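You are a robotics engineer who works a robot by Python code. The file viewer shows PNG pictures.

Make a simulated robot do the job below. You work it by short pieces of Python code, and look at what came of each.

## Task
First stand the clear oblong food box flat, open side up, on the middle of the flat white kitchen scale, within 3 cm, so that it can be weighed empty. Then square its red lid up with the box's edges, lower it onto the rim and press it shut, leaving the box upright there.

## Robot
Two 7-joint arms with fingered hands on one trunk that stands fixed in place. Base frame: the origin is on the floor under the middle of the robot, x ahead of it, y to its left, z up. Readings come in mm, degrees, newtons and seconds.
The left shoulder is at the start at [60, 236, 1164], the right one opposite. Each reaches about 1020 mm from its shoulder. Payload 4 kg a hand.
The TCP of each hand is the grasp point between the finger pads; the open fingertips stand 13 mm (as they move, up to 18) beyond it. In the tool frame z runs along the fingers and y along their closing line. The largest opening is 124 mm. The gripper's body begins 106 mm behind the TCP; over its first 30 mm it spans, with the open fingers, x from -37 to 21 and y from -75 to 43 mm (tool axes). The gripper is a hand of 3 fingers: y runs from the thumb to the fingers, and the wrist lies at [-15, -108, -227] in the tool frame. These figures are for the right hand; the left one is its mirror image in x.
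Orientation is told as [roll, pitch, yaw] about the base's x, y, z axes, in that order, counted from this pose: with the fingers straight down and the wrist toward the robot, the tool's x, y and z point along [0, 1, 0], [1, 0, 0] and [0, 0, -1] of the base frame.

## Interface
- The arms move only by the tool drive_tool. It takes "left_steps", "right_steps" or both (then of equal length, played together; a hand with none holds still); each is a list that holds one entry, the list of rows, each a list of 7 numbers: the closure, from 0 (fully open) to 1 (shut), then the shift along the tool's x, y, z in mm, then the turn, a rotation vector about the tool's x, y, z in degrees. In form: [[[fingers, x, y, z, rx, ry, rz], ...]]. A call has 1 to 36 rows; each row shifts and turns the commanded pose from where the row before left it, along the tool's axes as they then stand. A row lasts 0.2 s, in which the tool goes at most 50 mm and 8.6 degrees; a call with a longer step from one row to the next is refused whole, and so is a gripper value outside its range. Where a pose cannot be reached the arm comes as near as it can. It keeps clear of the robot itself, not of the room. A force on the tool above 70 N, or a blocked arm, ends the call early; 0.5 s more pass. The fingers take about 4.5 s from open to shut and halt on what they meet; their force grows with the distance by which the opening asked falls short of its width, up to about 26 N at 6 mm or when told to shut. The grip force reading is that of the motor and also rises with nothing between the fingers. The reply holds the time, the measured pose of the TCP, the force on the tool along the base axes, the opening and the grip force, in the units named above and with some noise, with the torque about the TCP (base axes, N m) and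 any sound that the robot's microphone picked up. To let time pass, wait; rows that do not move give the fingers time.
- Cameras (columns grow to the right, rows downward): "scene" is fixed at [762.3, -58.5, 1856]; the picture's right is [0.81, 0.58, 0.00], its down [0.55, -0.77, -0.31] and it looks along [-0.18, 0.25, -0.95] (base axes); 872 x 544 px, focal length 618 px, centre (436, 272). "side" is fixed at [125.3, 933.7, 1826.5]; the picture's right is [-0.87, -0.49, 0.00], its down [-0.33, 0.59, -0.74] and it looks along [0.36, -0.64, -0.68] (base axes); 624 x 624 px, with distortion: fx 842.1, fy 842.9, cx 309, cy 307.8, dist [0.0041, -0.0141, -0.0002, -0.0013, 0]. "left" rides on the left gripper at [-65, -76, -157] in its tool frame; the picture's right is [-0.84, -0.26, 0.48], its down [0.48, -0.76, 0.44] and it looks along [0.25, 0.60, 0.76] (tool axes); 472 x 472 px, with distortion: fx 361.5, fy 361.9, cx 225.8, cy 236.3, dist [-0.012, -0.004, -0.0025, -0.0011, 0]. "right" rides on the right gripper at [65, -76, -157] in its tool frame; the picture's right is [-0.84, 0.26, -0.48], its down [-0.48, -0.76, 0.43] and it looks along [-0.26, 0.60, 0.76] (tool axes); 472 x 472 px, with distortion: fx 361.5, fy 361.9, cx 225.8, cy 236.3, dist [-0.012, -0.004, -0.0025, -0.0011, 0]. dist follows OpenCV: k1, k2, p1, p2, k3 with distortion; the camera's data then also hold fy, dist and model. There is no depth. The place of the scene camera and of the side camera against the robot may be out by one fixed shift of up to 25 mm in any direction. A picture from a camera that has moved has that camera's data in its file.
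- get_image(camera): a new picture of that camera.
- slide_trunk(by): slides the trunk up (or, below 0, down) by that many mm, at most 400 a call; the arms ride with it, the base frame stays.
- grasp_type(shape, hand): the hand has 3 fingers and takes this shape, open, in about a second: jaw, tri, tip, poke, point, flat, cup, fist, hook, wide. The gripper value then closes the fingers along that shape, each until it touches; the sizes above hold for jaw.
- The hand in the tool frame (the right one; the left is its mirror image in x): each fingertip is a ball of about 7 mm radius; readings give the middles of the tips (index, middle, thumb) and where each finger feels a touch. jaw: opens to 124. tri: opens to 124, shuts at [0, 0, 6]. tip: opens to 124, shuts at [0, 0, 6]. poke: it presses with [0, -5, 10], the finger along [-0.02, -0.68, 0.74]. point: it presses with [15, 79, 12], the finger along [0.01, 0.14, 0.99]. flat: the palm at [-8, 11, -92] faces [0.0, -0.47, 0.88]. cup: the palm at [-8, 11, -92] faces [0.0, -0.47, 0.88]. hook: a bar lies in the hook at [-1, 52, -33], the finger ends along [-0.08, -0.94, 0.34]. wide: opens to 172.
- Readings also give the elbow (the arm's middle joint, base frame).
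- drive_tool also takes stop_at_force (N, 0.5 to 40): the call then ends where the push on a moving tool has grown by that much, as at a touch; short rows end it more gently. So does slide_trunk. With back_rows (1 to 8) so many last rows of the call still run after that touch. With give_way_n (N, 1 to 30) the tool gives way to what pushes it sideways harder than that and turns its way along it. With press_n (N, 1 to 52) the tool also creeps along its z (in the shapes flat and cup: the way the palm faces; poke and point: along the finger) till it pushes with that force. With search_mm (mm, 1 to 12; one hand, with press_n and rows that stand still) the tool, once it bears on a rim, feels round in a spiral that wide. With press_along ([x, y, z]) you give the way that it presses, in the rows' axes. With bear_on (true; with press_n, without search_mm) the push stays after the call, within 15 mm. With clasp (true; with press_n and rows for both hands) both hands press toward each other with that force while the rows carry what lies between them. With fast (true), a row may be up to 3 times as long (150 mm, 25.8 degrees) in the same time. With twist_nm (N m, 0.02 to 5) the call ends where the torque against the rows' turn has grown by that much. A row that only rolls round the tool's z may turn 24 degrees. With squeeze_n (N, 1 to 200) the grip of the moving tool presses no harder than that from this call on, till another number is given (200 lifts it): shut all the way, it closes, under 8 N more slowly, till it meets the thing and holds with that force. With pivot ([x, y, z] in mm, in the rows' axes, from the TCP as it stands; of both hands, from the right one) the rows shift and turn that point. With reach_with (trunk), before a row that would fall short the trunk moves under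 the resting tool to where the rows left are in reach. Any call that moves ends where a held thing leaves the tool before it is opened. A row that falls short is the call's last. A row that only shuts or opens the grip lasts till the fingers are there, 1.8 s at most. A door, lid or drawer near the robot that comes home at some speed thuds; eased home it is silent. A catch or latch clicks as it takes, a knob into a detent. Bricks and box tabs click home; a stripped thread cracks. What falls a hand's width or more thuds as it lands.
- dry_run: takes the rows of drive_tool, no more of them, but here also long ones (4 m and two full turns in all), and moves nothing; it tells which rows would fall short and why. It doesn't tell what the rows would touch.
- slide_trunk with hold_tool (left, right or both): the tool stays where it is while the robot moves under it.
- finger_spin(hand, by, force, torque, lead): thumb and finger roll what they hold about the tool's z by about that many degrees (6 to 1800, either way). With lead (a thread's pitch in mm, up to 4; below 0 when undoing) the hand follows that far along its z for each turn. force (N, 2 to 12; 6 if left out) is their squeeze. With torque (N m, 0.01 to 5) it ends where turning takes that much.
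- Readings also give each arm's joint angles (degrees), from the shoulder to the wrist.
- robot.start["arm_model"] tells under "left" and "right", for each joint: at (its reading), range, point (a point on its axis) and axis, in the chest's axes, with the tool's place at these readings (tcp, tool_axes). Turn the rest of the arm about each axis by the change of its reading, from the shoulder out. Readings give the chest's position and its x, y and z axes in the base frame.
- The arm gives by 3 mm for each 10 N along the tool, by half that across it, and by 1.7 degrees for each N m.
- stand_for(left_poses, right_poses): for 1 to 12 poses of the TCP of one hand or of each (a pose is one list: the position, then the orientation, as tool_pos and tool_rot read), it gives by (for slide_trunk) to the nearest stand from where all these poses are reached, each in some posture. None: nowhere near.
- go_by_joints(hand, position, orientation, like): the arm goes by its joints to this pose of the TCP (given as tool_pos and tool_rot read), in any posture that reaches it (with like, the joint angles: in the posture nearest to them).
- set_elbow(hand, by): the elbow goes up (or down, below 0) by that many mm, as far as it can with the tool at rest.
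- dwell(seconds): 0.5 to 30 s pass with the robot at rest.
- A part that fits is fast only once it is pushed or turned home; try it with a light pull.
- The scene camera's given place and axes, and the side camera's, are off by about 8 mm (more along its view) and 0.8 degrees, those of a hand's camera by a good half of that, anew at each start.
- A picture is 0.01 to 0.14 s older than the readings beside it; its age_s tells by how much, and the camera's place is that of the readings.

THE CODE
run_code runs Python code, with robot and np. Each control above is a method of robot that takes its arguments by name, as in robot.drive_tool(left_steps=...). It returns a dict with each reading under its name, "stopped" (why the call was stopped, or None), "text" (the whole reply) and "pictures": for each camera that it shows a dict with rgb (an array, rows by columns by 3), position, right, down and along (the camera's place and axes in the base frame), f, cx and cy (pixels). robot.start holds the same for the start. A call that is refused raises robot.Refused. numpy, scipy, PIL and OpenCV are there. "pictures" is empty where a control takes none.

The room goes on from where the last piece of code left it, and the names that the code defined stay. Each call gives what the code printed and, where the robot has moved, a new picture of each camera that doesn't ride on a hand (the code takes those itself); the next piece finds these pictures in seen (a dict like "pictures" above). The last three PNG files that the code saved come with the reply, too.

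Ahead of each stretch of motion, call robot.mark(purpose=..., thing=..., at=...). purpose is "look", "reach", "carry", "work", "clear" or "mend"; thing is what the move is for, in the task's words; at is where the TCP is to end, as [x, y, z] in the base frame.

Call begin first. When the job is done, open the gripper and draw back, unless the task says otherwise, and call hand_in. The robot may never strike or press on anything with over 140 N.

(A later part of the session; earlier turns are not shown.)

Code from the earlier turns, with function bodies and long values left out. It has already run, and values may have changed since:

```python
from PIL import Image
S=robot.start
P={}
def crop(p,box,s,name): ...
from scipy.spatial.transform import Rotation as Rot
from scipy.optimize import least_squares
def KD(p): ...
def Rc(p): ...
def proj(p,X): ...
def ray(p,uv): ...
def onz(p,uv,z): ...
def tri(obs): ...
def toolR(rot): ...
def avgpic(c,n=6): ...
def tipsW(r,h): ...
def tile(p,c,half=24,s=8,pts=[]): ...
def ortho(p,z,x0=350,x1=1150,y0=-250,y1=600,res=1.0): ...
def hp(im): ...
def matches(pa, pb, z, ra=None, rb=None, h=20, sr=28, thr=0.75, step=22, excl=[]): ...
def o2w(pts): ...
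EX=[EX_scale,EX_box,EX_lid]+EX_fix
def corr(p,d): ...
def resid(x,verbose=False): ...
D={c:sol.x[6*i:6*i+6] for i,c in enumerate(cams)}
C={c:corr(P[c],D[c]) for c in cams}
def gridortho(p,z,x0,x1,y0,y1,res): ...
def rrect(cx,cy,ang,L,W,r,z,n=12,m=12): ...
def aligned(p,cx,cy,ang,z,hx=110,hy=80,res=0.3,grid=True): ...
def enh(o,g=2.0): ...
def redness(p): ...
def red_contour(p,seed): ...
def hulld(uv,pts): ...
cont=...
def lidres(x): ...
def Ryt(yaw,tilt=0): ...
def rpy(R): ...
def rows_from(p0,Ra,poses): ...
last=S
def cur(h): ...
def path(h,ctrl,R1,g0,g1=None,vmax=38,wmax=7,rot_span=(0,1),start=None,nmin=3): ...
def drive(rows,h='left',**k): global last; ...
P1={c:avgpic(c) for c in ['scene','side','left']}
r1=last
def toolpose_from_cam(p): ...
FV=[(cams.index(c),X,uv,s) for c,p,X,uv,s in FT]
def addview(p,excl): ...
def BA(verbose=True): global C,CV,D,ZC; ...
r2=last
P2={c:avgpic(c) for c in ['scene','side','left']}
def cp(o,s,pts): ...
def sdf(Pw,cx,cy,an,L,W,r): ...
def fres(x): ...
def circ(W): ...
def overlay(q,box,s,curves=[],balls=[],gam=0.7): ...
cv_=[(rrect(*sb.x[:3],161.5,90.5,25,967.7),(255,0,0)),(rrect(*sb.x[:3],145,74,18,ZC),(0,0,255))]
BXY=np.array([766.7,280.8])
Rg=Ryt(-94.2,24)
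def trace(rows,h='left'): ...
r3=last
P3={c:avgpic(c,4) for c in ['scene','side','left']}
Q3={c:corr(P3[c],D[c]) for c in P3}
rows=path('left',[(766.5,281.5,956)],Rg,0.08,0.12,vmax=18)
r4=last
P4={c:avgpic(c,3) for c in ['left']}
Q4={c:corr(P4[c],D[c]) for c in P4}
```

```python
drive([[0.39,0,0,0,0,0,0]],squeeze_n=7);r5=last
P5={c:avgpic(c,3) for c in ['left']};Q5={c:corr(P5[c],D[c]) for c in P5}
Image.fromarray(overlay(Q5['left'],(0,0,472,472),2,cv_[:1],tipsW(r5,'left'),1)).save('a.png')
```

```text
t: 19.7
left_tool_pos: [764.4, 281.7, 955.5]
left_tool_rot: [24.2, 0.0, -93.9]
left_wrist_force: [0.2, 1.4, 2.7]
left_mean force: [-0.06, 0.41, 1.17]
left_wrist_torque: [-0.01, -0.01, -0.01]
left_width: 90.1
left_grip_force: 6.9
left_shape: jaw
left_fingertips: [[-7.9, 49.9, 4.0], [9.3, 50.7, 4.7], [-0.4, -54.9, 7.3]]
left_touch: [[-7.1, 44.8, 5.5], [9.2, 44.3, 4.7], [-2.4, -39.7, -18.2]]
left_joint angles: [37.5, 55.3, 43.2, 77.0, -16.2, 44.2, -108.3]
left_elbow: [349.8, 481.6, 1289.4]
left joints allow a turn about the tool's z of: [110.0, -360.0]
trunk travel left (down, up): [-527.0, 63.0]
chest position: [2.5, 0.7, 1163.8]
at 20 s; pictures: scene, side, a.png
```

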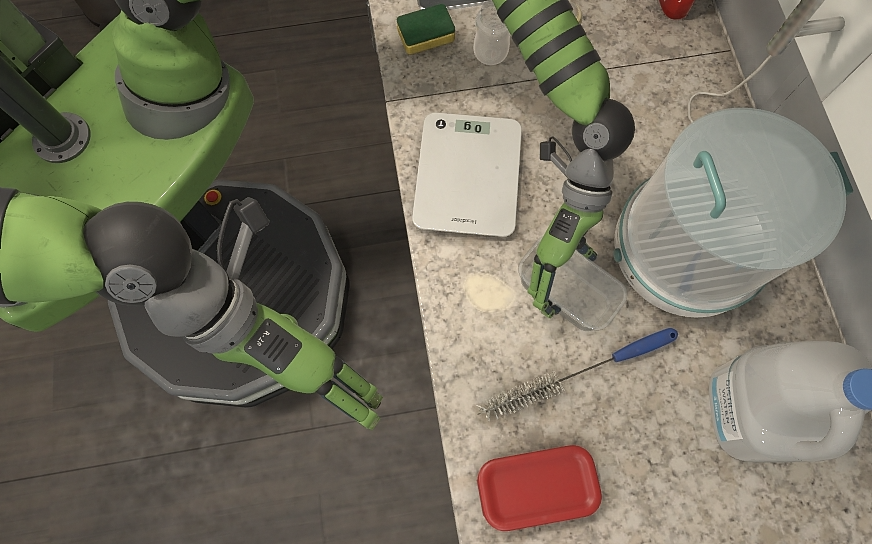

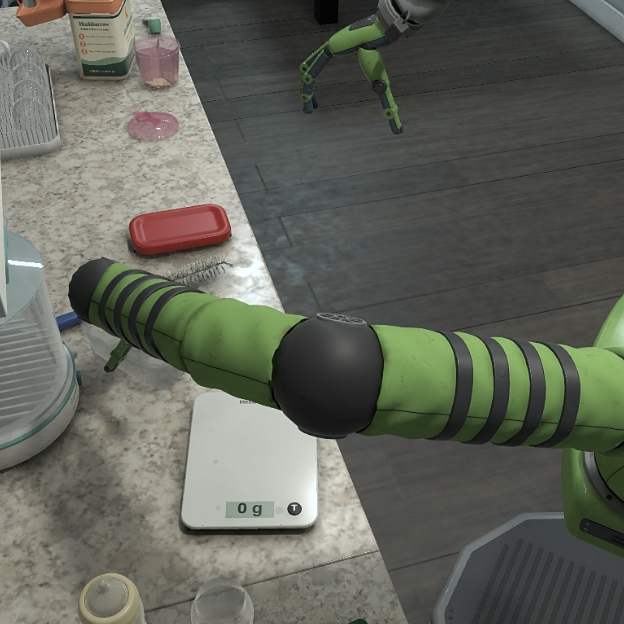

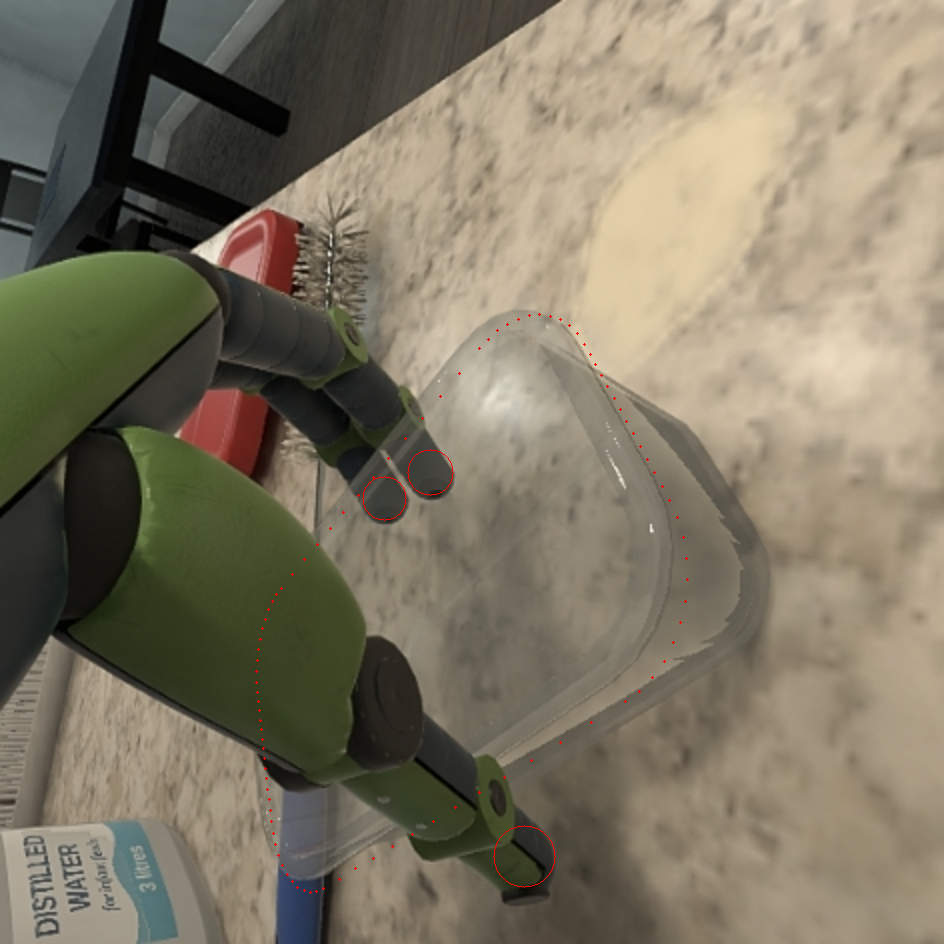

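```python
SC=np.array([524.3,353.0]);Rp=Ryt(-60.5,24)
tgt=np.r_[SC,974]-4.5*Rp[:,1]
robot.mark(purpose='carry',thing='clear oblong food box',at=tgt.round(1).tolist())
p0=cur('left')[0]
rows=path('left',[p0+[0,0,70],p0+[-60,10,95],tgt+[0,0,85],tgt+[0,0,14]],Rp,0.39,vmax=28,wmax=5,rot_span=(0.25,0.9))
print(len(rows),robot.dry_run(left_steps=[rows])['text'])
drive(rows);r6=last
P6={c:avgpic(c,4) for c in ['scene','side','left']};Q6={c:corr(P6[c],D[c]) for c in P6}
cv6=[(rrect(*SC,29.5,161.5,90.5,25,967.7+19+14),(255,0,0))]
Image.fromarray(overlay(Q6['left'],(0,0,472,472),2,cv6,tipsW(r6,'left'),1)).save('a.png')
```

```text
18 every row is in reach
left fingertips at the last pose, as now bent (base frame): [[544.0, 311.0, 981.0], [558.0, 318.0, 988.0], [500.0, 406.0, 983.0]]
t: 23.7
left_tool_pos: [524.5, 358.6, 989.8]
left_tool_rot: [23.9, 0.2, -60.7]
left_wrist_force: [0.1, -0.3, -0.8]
left_wrist_torque: [0.02, 0.0, 0.02]
left_width: 90.0
left_grip_force: 7.0
left_shape: jaw
left_fingertips: [[-7.9, 49.9, 4.0], [9.2, 50.6, 5.1], [-0.3, -56.1, 6.4]]
left_touch: [[-8.3, 44.6, 5.3], [9.8, 45.0, 4.9], [-3.4, -40.1, -17.5]]
left_joint angles: [74.6, 22.0, 57.7, 131.5, 0.9, 5.2, -100.3]
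left_elbow: [136.7, 503.1, 1452.2]
left joints allow a turn about the tool's z of: [190.0, -60.0]
trunk travel left (down, up): [-527.0, 63.0]
chest position: [1.6, 1.0, 1164.1]
at 24 s; pictures: scene, side, a.png
```

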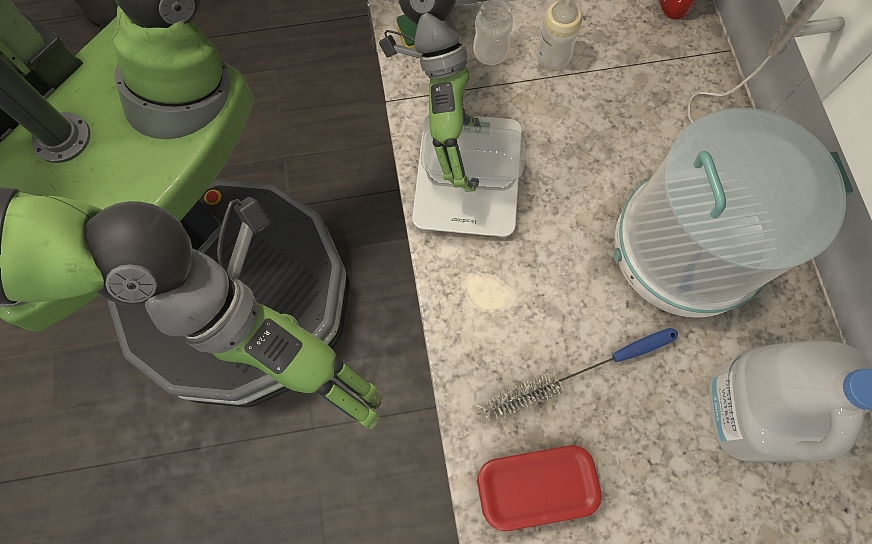

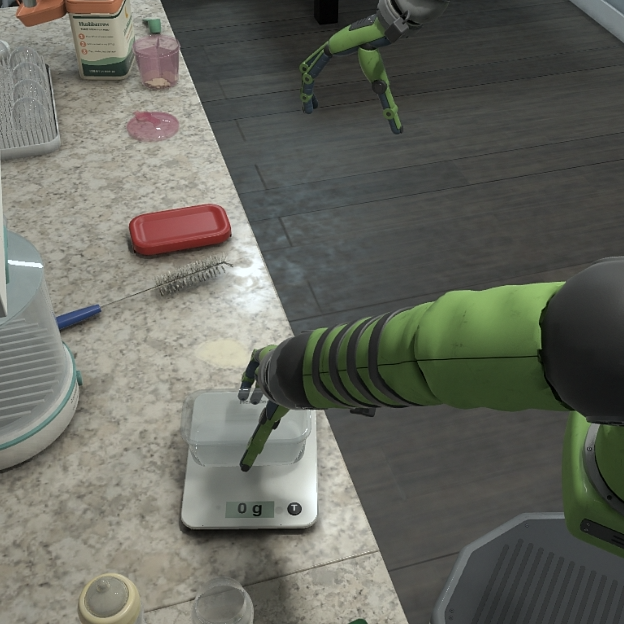

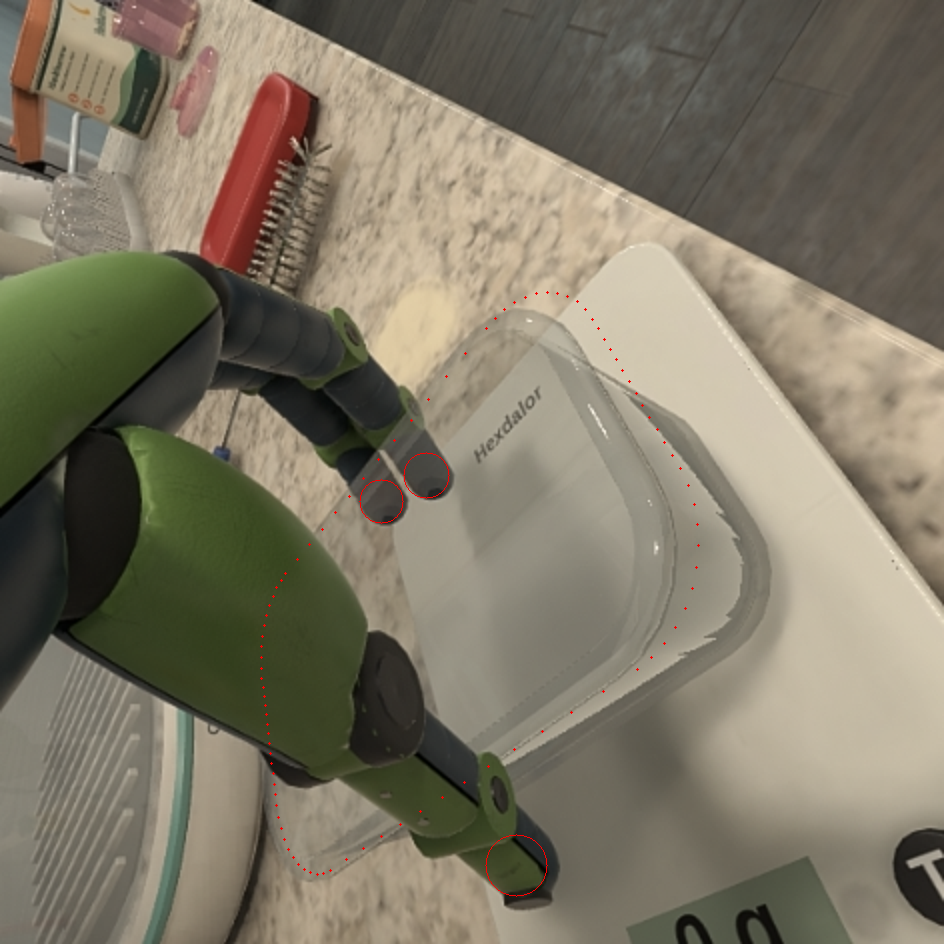

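```python
def wrows(g,deltas,h='left'):
    R=cur(h)[1];return [[g]+list(map(float,R.T@np.array(d,float)))+[0,0,0] for d in deltas]
drive(wrows(0.39,[(-1.5,-.8,-5),(-1.5,-.8,-4.5),(0,0,-3),(0,0,-2),(0,0,-1.5),(0,0,-1.5),(0,0,-1.5),(0,0,-1.5)]),stop_at_force=2.5);r7=last
P7={c:avgpic(c,4) for c in ['scene','side','left']};Q7={c:corr(P7[c],D[c]) for c in P7}
cv7=[(rrect(*SC,29.5,161.5,90.5,25,967.7+19),(255,0,0))]
Image.fromarray(overlay(Q7['left'],(0,0,472,472),2,cv7,tipsW(r7,'left'),1)).save('a.png')
```

```text
t: 25.7
left_tool_pos: [521.9, 356.0, 973.2]
left_tool_rot: [23.8, 0.3, -60.7]
left_wrist_force: [-0.2, -0.8, 2.2]
left_wrist_torque: [0.0, 0.04, -0.02]
left_width: 90.1
left_grip_force: 7.7
left_shape: jaw
left_fingertips: [[-7.9, 49.9, 4.0], [9.5, 50.7, 4.9], [-0.7, -55.8, 6.0]]
left_touch: [[-9.0, 44.8, 5.7], [9.3, 46.6, 4.8], [-3.0, -38.8, -17.5]]
left_joint angles: [72.8, 23.6, 55.1, 132.4, -0.3, 2.9, -100.4]
left_elbow: [142.7, 511.9, 1442.1]
left joints allow a turn about the tool's z of: [190.0, -60.0]
trunk travel left (down, up): [-527.0, 63.0]
chest position: [1.4, 0.8, 1164.0]
stopped in row 7 (left hand): the force on the tool changed by as much as was asked; the commanded pose now lies on the row's line, as far along as the tool got
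at 26 s; pictures: scene, side, a.png
```

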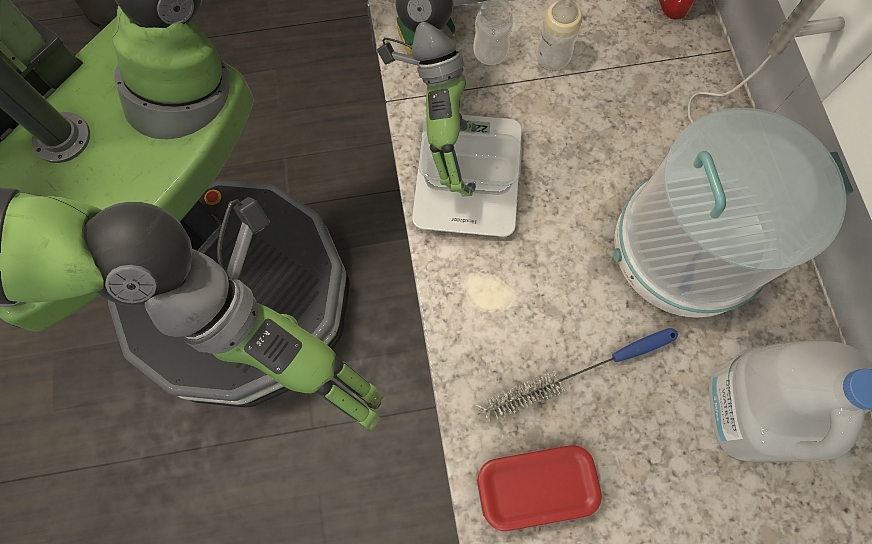

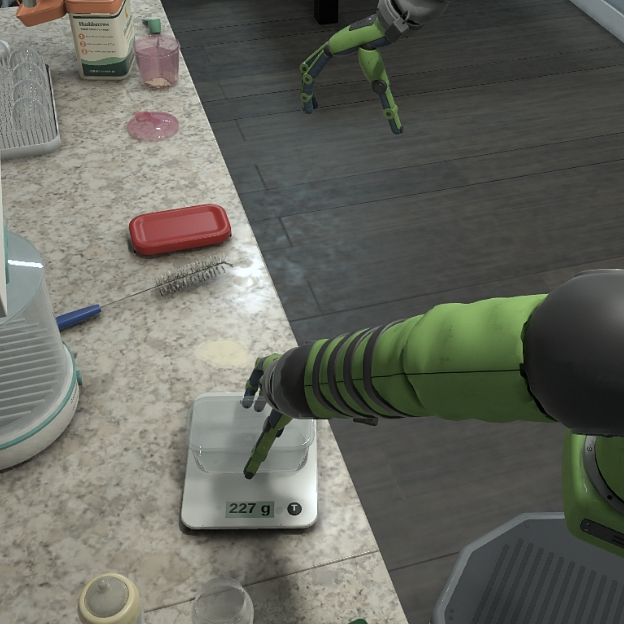

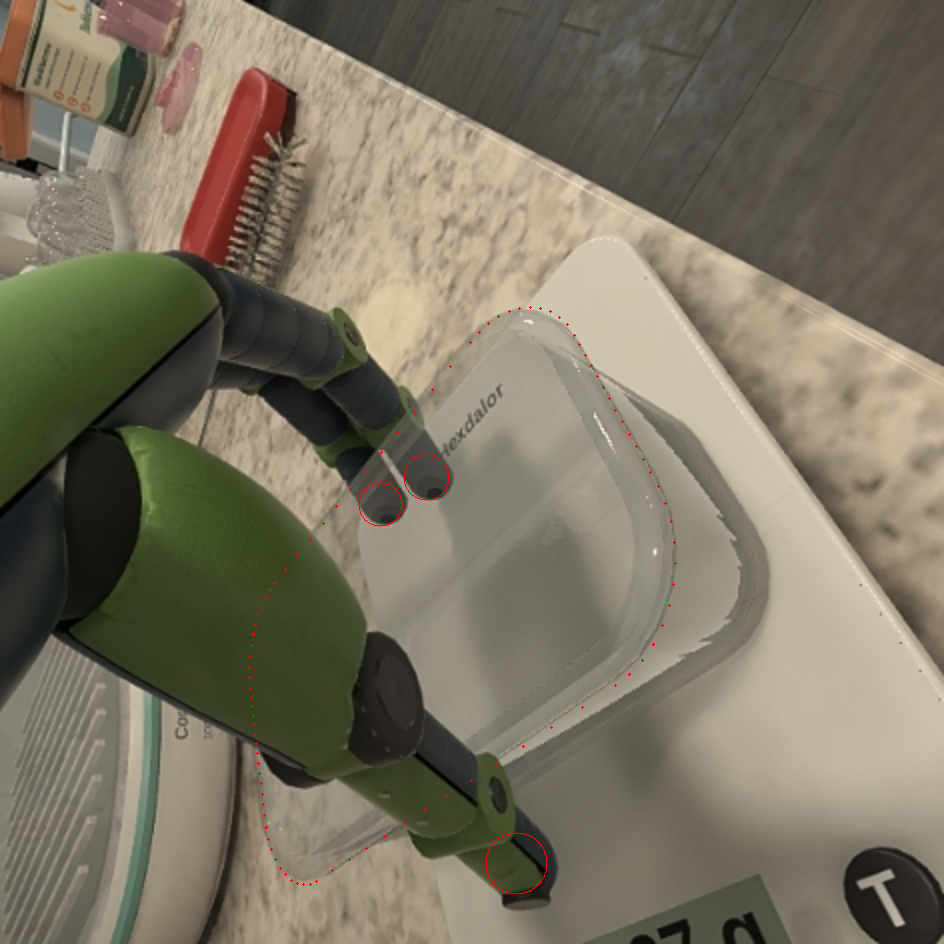

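```python
Rl_=Ryt(-44.8,13);LID=np.array([889.8,0.6])
p0=cur('left')[0]
robot.mark(purpose='clear',thing='clear oblong food box',at=p0.tolist())
rows=path('left',[p0+[0,0,95],p0+[20,-20,130],np.r_[LID,1075]+[-40,40,0],np.r_[LID,978]],Rl_,0.1,0.04,vmax=42,wmax=5,rot_span=(0.15,0.9))
print(len(rows),robot.dry_run(left_steps=[rows])['text'])
for p,R in trace(rows)[:7]:print(p)
drive([[0.1,0,0,0,0,0,0]]);r8=last
P8={c:avgpic(c,4) for c in ['left']}
robot.mark(purpose='reach',thing='red lid',at=[889.8,0.6,931.5])
drive(rows);r9=last
P9={c:avgpic(c,6) for c in ['scene','side','left']};Q9={c:corr(P9[c],D[c]) for c in P9}
cvl=[(rrect(*LID,45.2,168.4,96.7,30,z),(0,255,0)) for z in (920,933.5)]
Image.fromarray(overlay(Q9['left'],(0,0,472,472),2,cvl,tipsW(r9,'left'),1)).save('a.png')
```

```text
22 every row is in reach
left fingertips at the last pose, as now bent (base frame): [[921.0, -39.0, 974.0], [933.0, -28.0, 978.0], [851.0, 41.0, 974.0]]
[521.91 355.99 976.74]
[522.12 355.78 986.92]
[ 523.39  354.54 1002.98]
[ 528.25  349.81 1023.27]
[ 540.38  338.07 1042.94]
[ 559.48  319.63 1056.9 ]
[ 582.73  297.2  1065.35]
t: 27.1
left_tool_pos: [522.1, 356.2, 973.0]
left_tool_rot: [23.8, 0.2, -60.7]
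left_wrist_force: [0.4, -0.1, 0.2]
left_mean force: [-0.14, -0.31, 0.67]
left_wrist_torque: [0.0, -0.01, -0.04]
left_width: 111.4
left_grip_force: 0.0
left_shape: jaw
left_fingertips: [[-7.6, 63.2, 4.9], [9.0, 63.0, 3.8], [0.5, -65.6, 3.7]]
left_joint angles: [72.9, 23.7, 55.1, 132.4, -0.3, 2.9, -100.5]
left_elbow: [142.7, 511.9, 1442.1]
left joints allow a turn about the tool's z of: [190.0, -60.0]
trunk travel left (down, up): [-527.0, 63.0]
chest position: [1.5, 0.9, 1164.0]
t: 32.6
left_tool_pos: [889.6, -1.1, 979.2]
left_tool_rot: [13.2, -0.2, -44.8]
left_wrist_force: [0.0, -0.1, -0.3]
left_wrist_torque: [-0.03, -0.01, 0.02]
left_width: 115.8
left_grip_force: 0.0
left_shape: jaw
left_fingertips: [[-8.0, 66.3, 4.7], [9.1, 65.7, 4.3], [-0.4, -66.4, 2.7]]
left_joint angles: [-11.6, 72.5, 9.0, 40.7, -25.5, 35.5, -26.8]
left_elbow: [441.1, 184.3, 1269.8]
left joints allow a turn about the tool's z of: [10.0, -40.0]
trunk travel left (down, up): [-527.0, 63.0]
chest position: [2.9, -0.4, 1163.2]
at 33 s; pictures: scene, side, a.png
```

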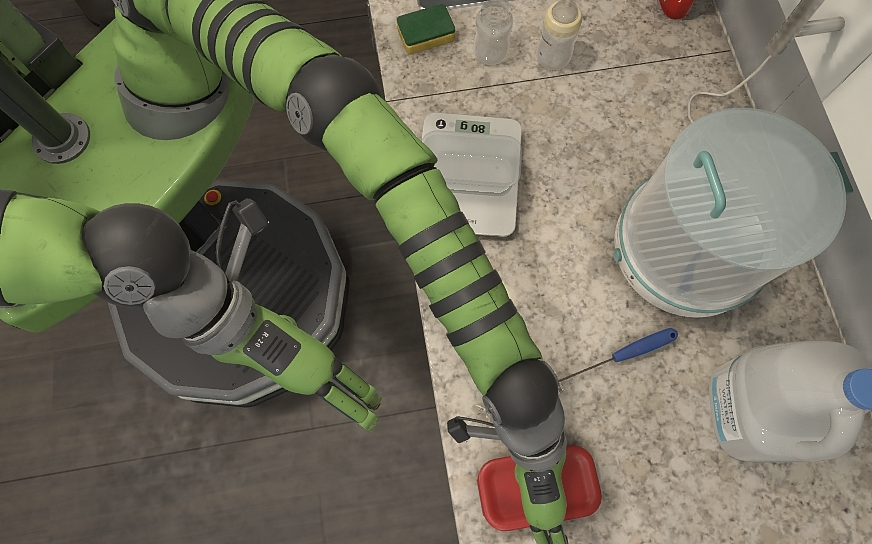

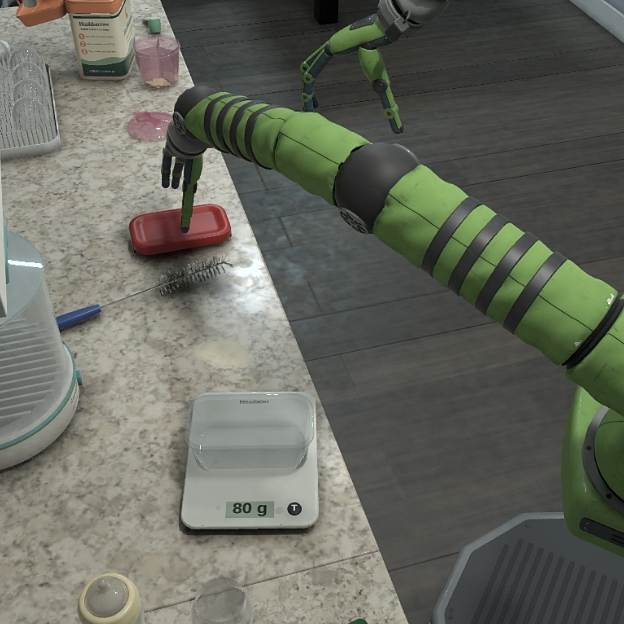

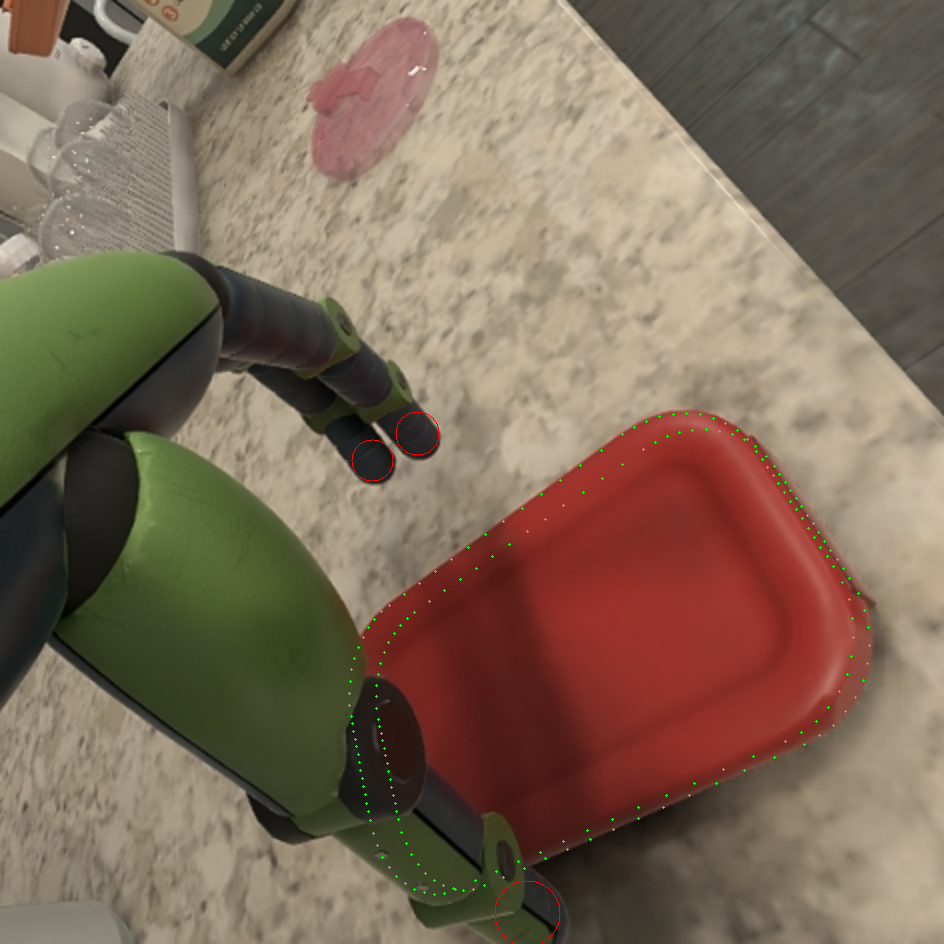

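```python
EX_box2=[(670,225),(670,345),(860,330),(860,215)]
iv={}
for nm,pp,ex in [('2',P2,EX+[EX_box2]),('3',P3,EX+[EX_box2]),('4',P4,EX+[EX_box2]),('6',P6,EX),('8',P8,EX),('9',P9,EX)]:
    iv[nm]=addview(pp['left'],ex)
# fingertips in the hand camera through the nominal mount
prs=[(S,P),(r1,P1),(r2,P2),(r3,P3),(r4,P4),(r5,P5),(r6,P6),(r7,P7),(r8,P8),(r9,P9)]
MOUNT_T=np.mean([(pp['left']['position']-rr['left_tool_pos'])@toolR(rr['left_tool_rot']) for rr,pp in prs],0)
MOUNT_R=Rot.from_matrix([Rc(pp['left'])@toolR(rr['left_tool_rot']) for rr,pp in prs]).mean().as_matrix()
print(MOUNT_T,np.std([(pp['left']['position']-rr['left_tool_pos'])@toolR(rr['left_tool_rot']) for rr,pp in prs],0))
pp_,RR_=toolpose_from_cam(P['left']);TLn=pp_+np.array(S['left_fingertips'])@RR_.T
FV[0]=(2,TLn[0],(208.2,215.2),1.);FV[1]=(2,TLn[1],(186.3,228.2),1.)
pp_,RR_=toolpose_from_cam(P1['left']);T1=pp_+np.array(r1['left_fingertips'])@RR_.T
FV+=[(4,T1[0],(165+(625-360)/6-.5,196+(503-360)/6-.5),1.),(4,T1[1],(165+(492-360)/6-.5,196+(580-360)/6-.5),1.)]
T1r=tipsW(r1,'right')
FV+=[(1,T1r[0],(281+163/6-.5,76+197/6-.5),1.),(1,T1r[2],(366+182/6-.5,98+186/6-.5),1.),(1,T1[0],(145+218/6-.5,253+178/6-.5),1.),(1,T1[1],(145+149/6-.5,253+194/6-.5),1.)]
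BA()
```

```text
matches 23
matches 76
matches 14
matches 7
matches 12
matches 0
matches 12
matches 39
matches 12
matches 46
matches 9
matches 38
[ -65.07  -75.28 -156.99] [0.81 0.37 0.83]
tip 2 [-0.17 -0.39]
tip 2 [0.16 0.23]
tip 3 [-0.21 -0.02]
tip 3 [ 0.36 -0.83]
tip 1 [1.5  1.02]
tip 1 [1.19 0.57]
tip 1 [-0.38 -0.55]
tip 0 [-0.54  0.3 ]
tip 0 [ 0.48 -0.74]
tip 4 [0.   0.54]
tip 4 [1.02 0.06]
tip 1 [-0.23  0.2 ]
tip 1 [-0.41 -0.69]
tip 1 [ 0.1  -0.08]
tip 1 [0.5  0.12]
0 1 132 0.12
0 2 144 0.12
0 3 79 0.16
2 3 77 0.11
1 2 107 0.1
1 3 126 0.14
0 4 22 0.14
1 4 99 0.11
0 5 23 0.13
1 5 76 0.11
0 6 14 0.08
1 6 7 0.21
0 7 12 0.17
0 8 12 0.08
1 8 39 0.43
0 9 12 0.1
1 9 46 0.38
0 10 9 0.09
1 10 38 0.13
[[-3.8   8.9  -9.35  0.23 -0.19  0.18]
 [-1.37 -0.78 16.48  0.13  0.59  0.09]
 [ 4.68 -0.88 -5.69 -0.63  0.1   0.19]
 [-3.92 -2.84 15.49  0.12  0.14  0.34]]
[909.63   3.02  -6.7   -3.37]
[[ 0.14  0.23  0.28 -0.   -0.03  0.04]
 [-0.18  0.45  0.11 -0.07 -0.    0.04]
 [ 0.16  0.58 -0.11  0.04 -0.07  0.06]
 [-0.71  0.22 -0.51  0.06 -0.11 -0.03]
 [ 0.08 -0.15 -0.11 -0.05 -0.02 -0.04]
 [-0.36 -0.17  0.15  0.01  0.   -0.  ]
 [ 0.08 -0.42  0.17 -0.01  0.13  0.02]
 [ 0.34 -0.33 -0.01 -0.1   0.01  0.  ]
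 [-0.19 -0.22  0.05  0.04  0.   -0.03]]
at 33 s; pictures: none, as the robot has not moved
```

```python
def QQ(pp,c): return corr(pp[c],D[c])
lv=[(C['scene'],cont['scene']),(C['right'],cont['right']),(C['left'],cont['left'])]
for q in [CV[4],CV[iv['2']],CV[iv['9']],QQ(P6,'side')]:
    lv.append((q,red_contour(q,proj(q,[865,-25,932])[0])))
def lidres(x,split=False):
    cx,cy,an,L,W,r,zt,zb=x
    X=np.r_[rrect(cx,cy,an,L,W,r,zt,m=0),rrect(cx,cy,an,L,W,r,zb,m=0)]
    o=[hulld(proj(q,X),ct) for q,ct in lv]
    return o if split else np.concatenate(o)
sl=least_squares(lidres,[889.8,.6,45,168.4,96.7,30,934,920],loss='cauchy',f_scale=0.4);print('lid',sl.x,[np.median(abs(e)).round(2) for e in lidres(sl.x,1)])
ZR=987
ims=[enh(aligned(q,*SC,29.5,ZR),3) for q in [QQ(P9,'scene'),QQ(P9,'side'),QQ(P7,'scene'),CV[iv['8']]]]
Image.fromarray(np.vstack([np.hstack(ims[:2]),np.hstack(ims[2:])])).save('a.png')
a=overlay(CV[iv['6']],(90,25,180,125),8,gam=.6);b=overlay(QQ(P6,'side'),(120,180,240,280),8,gam=.6)
Image.fromarray(np.hstack([a,b])).save('b.png')
```

```text
lid [890.88  -0.15  45.08 168.08  96.54  29.38 934.23 918.76] [np.float64(0.21), np.float64(0.34), np.float64(0.15), np.float64(0.28), np.float64(0.22), np.float64(0.28), np.float64(0.35)]
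at 33 s; pictures: a.png, b.png
```

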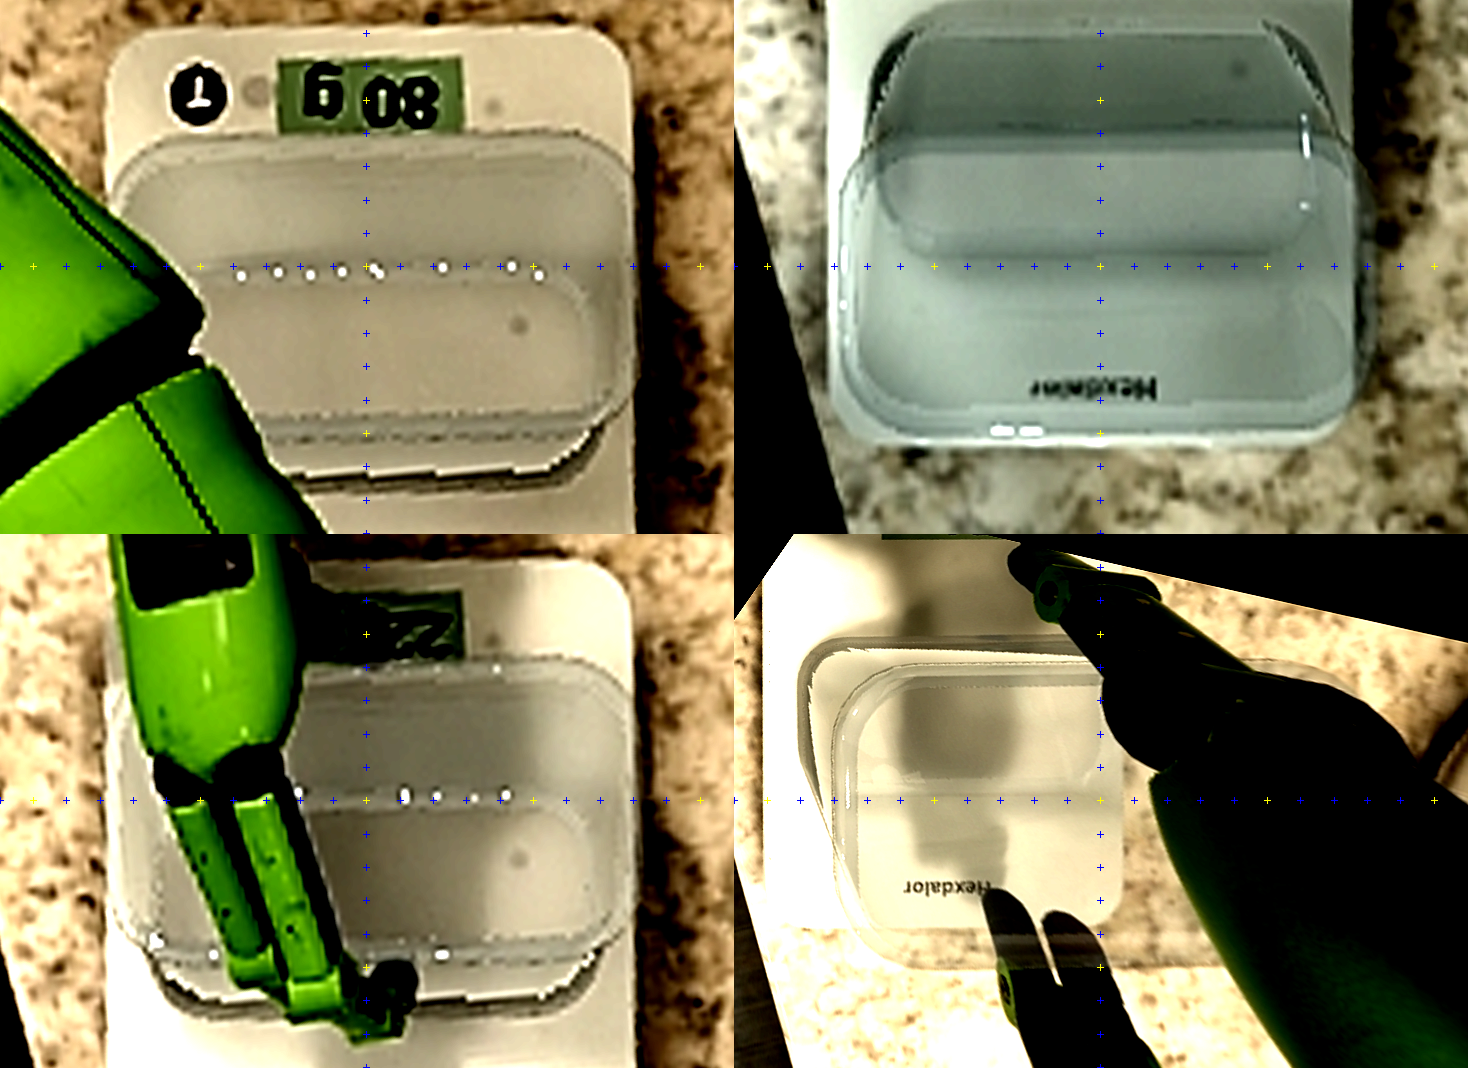

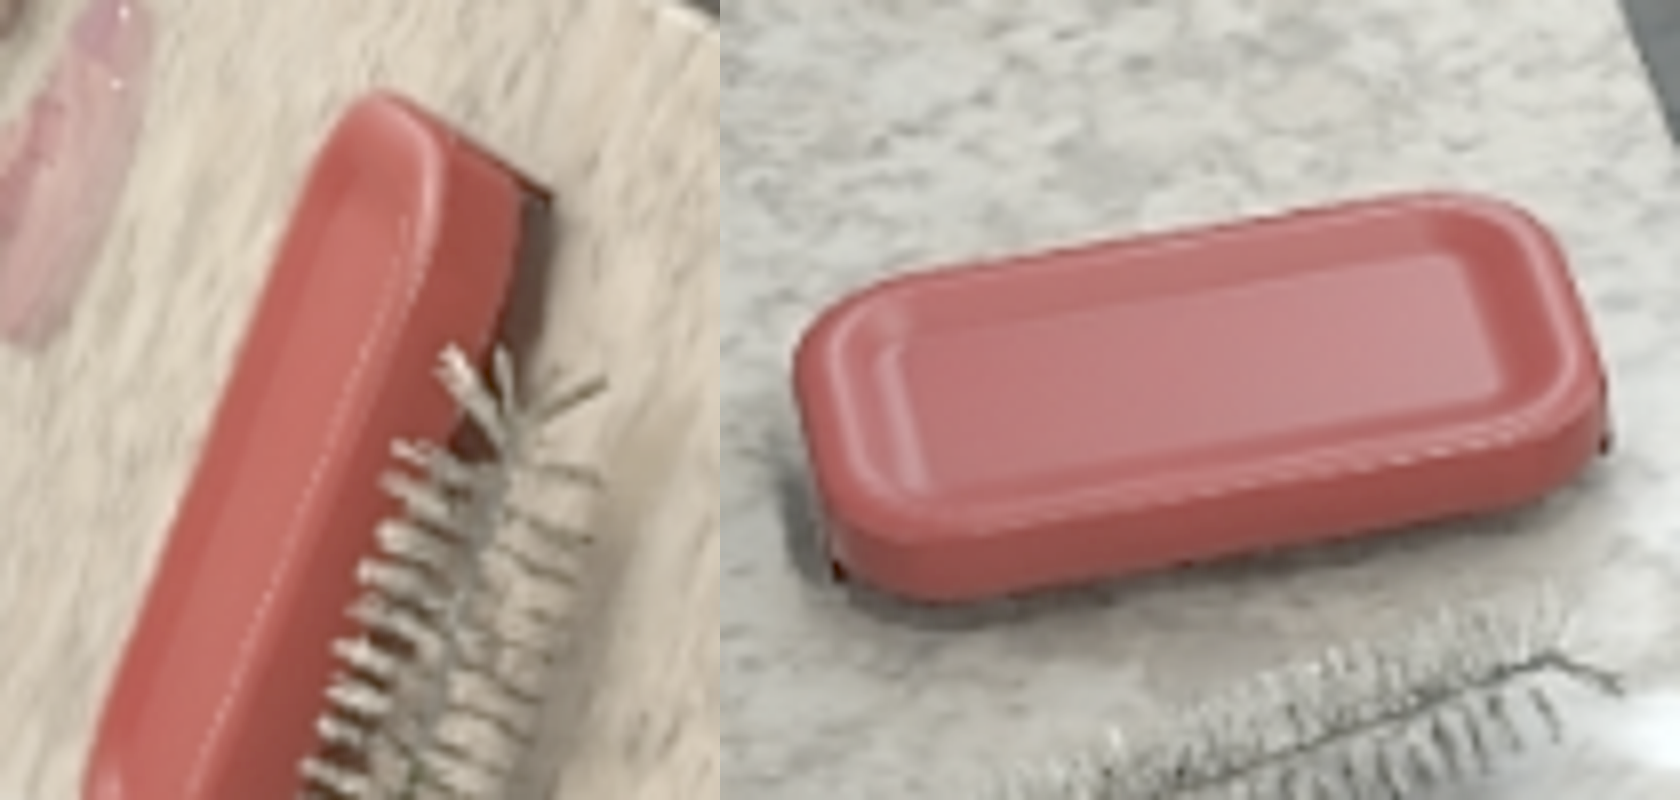

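```python
print(toolpose_from_cam(P9['left'])[0])
p0=(toolpose_from_cam(P9['left'])[0]+cur('left')[0])/2
rows=path('left',[(890.2,-0.8,931.2)],Ryt(-44.9,13),0.04,0.09,vmax=16,start=(p0,cur('left')[1]))
drive(rows);r10=last
P10={c:avgpic(c,3) for c in ['left']}
print(toolpose_from_cam(P10['left'])[0],tipsW(r10,'left'))
cvl=[(rrect(*sl.x[:6],z),(0,255,0)) for z in sl.x[6:]]
Image.fromarray(overlay(QQ(P10,'left'),(0,0,472,472),2,cvl,tipsW(r10,'left'),1)).save('a.png')
if abs(toolpose_from_cam(P10['left'])[0][2]-931)<2.5:
    drive([[0.3,0,0,0,0,0,0]],squeeze_n=7.5);r11=last
    P11={c:avgpic(c,4) for c in ['scene','side','left']}
    Image.fromarray(overlay(QQ(P11,'left'),(0,0,472,472),2,cvl,tipsW(r11,'left'),1)).save('b.png')
```

```text
[890.02  -0.06 979.32]
t: 34.1
left_tool_pos: [890.3, 1.9, 932.2]
left_tool_rot: [12.7, 0.0, -44.7]
left_wrist_force: [-0.2, -0.6, -0.4]
left_wrist_torque: [-0.01, 0.03, -0.04]
left_width: 109.0
left_grip_force: 0.0
left_shape: jaw
left_fingertips: [[-7.8, 64.5, 4.1], [8.7, 63.9, 6.0], [-0.3, -63.6, 3.1]]
left_joint angles: [-10.3, 75.9, 9.0, 40.4, -25.4, 32.5, -27.5]
left_elbow: [448.2, 186.6, 1243.8]
left joints allow a turn about the tool's z of: [10.0, -40.0]
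trunk travel left (down, up): [-527.0, 63.0]
chest position: [2.9, -0.4, 1163.2]
[889.09  -0.18 932.31] [[931.43 -48.24 926.49]
 [942.62 -36.08 928.26]
 [845.37  46.91 929.11]]
t: 35.3
left_tool_pos: [890.5, 1.4, 932.1]
left_tool_rot: [12.7, 0.0, -44.7]
left_wrist_force: [-0.3, -0.3, 0.6]
left_mean force: [-0.07, 0.12, 0.02]
left_wrist_torque: [0.03, -0.01, -0.01]
left_width: 94.5
left_grip_force: 7.8
left_shape: jaw
left_fingertips: [[-8.0, 51.8, 5.2], [9.5, 54.8, 5.5], [-0.5, -55.4, 4.0]]
left_touch: [[-8.0, 47.6, 4.6], [8.7, 48.5, 4.3], [0.6, -49.4, 2.0]]
left_joint angles: [-10.3, 76.0, 9.0, 40.2, -25.4, 32.6, -27.5]
left_elbow: [448.5, 185.6, 1247.1]
left joints allow a turn about the tool's z of: [10.0, -40.0]
trunk travel left (down, up): [-527.0, 63.0]
chest position: [2.9, -0.4, 1163.2]
at 35 s; pictures: scene, side, a.png, b.png
```

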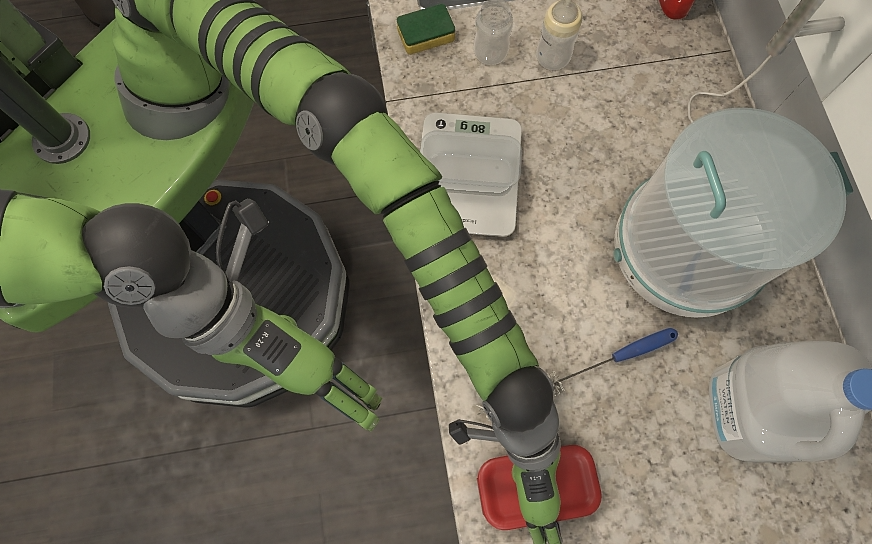

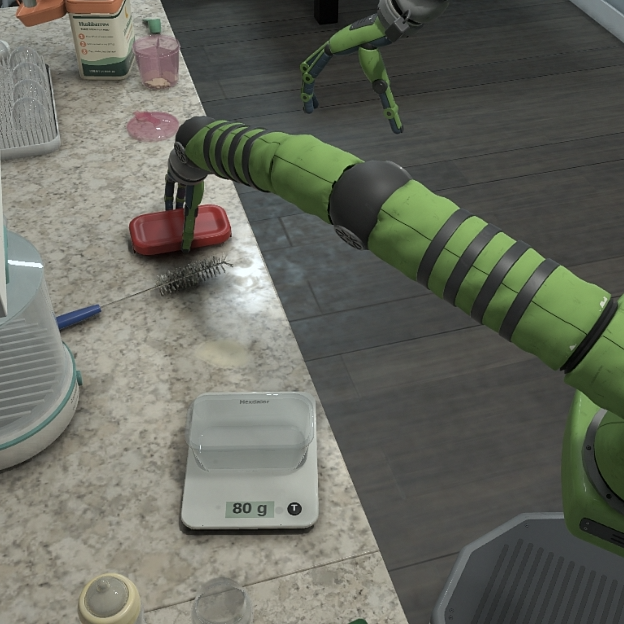

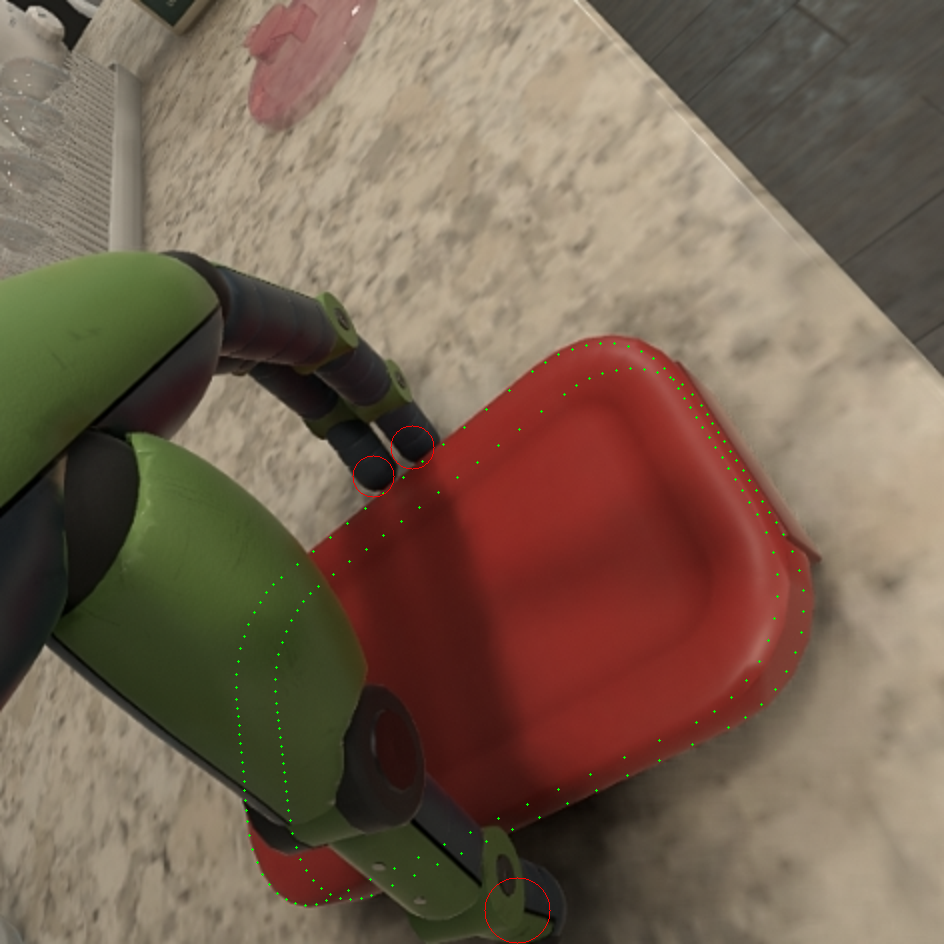

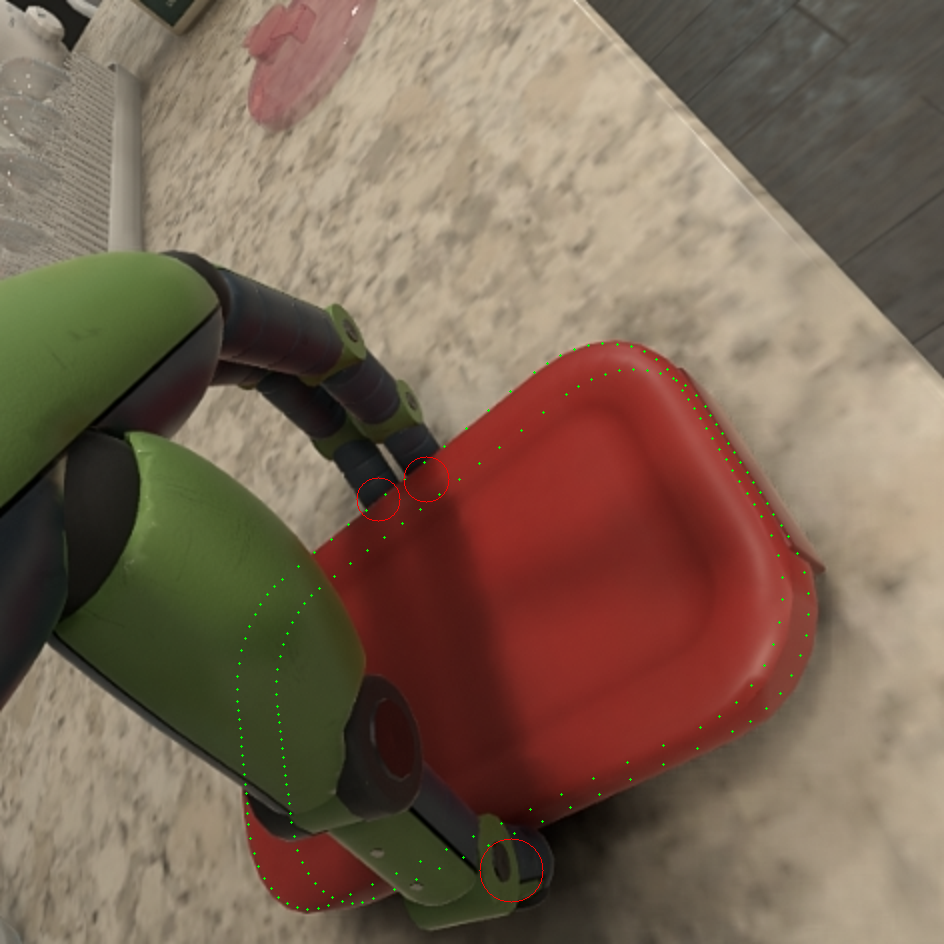

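```python
BC=np.array([528.1,349.4]);p0=np.array([889.9,0.7,932.2])
robot.mark(purpose='carry',thing='red lid',at=[528.1,349.4,995])
Rq=Ryt(-60.2,12.8)
rows=path('left',[p0+[0,0,90],p0+[-70,70,150],np.r_[BC,1095]+[15,-15,0],np.r_[BC,1020]],Rq,0.3,vmax=38,wmax=5,rot_span=(0.15,0.9),start=(p0,cur('left')[1]))
print(len(rows),robot.dry_run(left_steps=[rows])['text'])
for p,R in trace(rows)[-9:]:print(p)
drive(rows);r12=last
P12={c:avgpic(c,6) for c in ['scene','side','left']}
print(toolpose_from_cam(P12['left'])[0])
Image.fromarray(overlay(QQ(P12,'left'),(0,0,472,472),2,[],[],1)).save('a.png')
Image.fromarray(np.hstack([overlay(QQ(P12,'scene'),(405,100,545,240),6,gam=1),overlay(QQ(P12,'side'),(182,355,322,495),6,gam=1)])).save('b.png')
```

```text
23 every row is in reach
left fingertips at the last pose, as now bent (base frame): [[549.0, 300.0, 1013.0], [564.0, 307.0, 1017.0], [502.0, 398.0, 1016.0]]
[ 634.53  248.51 1066.25]
[ 610.87  271.19 1063.89]
[ 589.17  291.99 1060.01]
[ 569.92  310.43 1054.62]
[ 553.7   325.99 1047.71]
[ 541.17  338.03 1039.42]
[ 533.06  345.85 1030.41]
[ 529.46  349.35 1022.87]
[ 528.7  350.1 1019.9]
t: 37.0
left_tool_pos: [860.4, 29.0, 1007.4]
left_tool_rot: [12.7, -0.2, -45.2]
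left_wrist_force: [0.8, 0.3, -0.5]
left_wrist_torque: [0.01, -0.03, 0.02]
left_width: 86.0
left_grip_force: 0.1
left_shape: jaw
left_fingertips: [[-7.7, 49.8, 5.5], [9.0, 50.0, 4.8], [-0.1, -50.9, 3.7]]
left_joint angles: [-9.9, 62.2, 8.3, 56.2, -25.3, 30.6, -25.7]
left_elbow: [422.8, 223.2, 1329.6]
left joints allow a turn about the tool's z of: [30.0, -40.0]
trunk travel left (down, up): [-527.0, 63.0]
chest position: [2.7, -0.2, 1163.2]
stopped in row 6 (left hand): the held thing left the tool; the commanded pose is now the measured one
[ 859.34   28.38 1007.06]
at 37 s; pictures: scene, side, a.png, b.png
```

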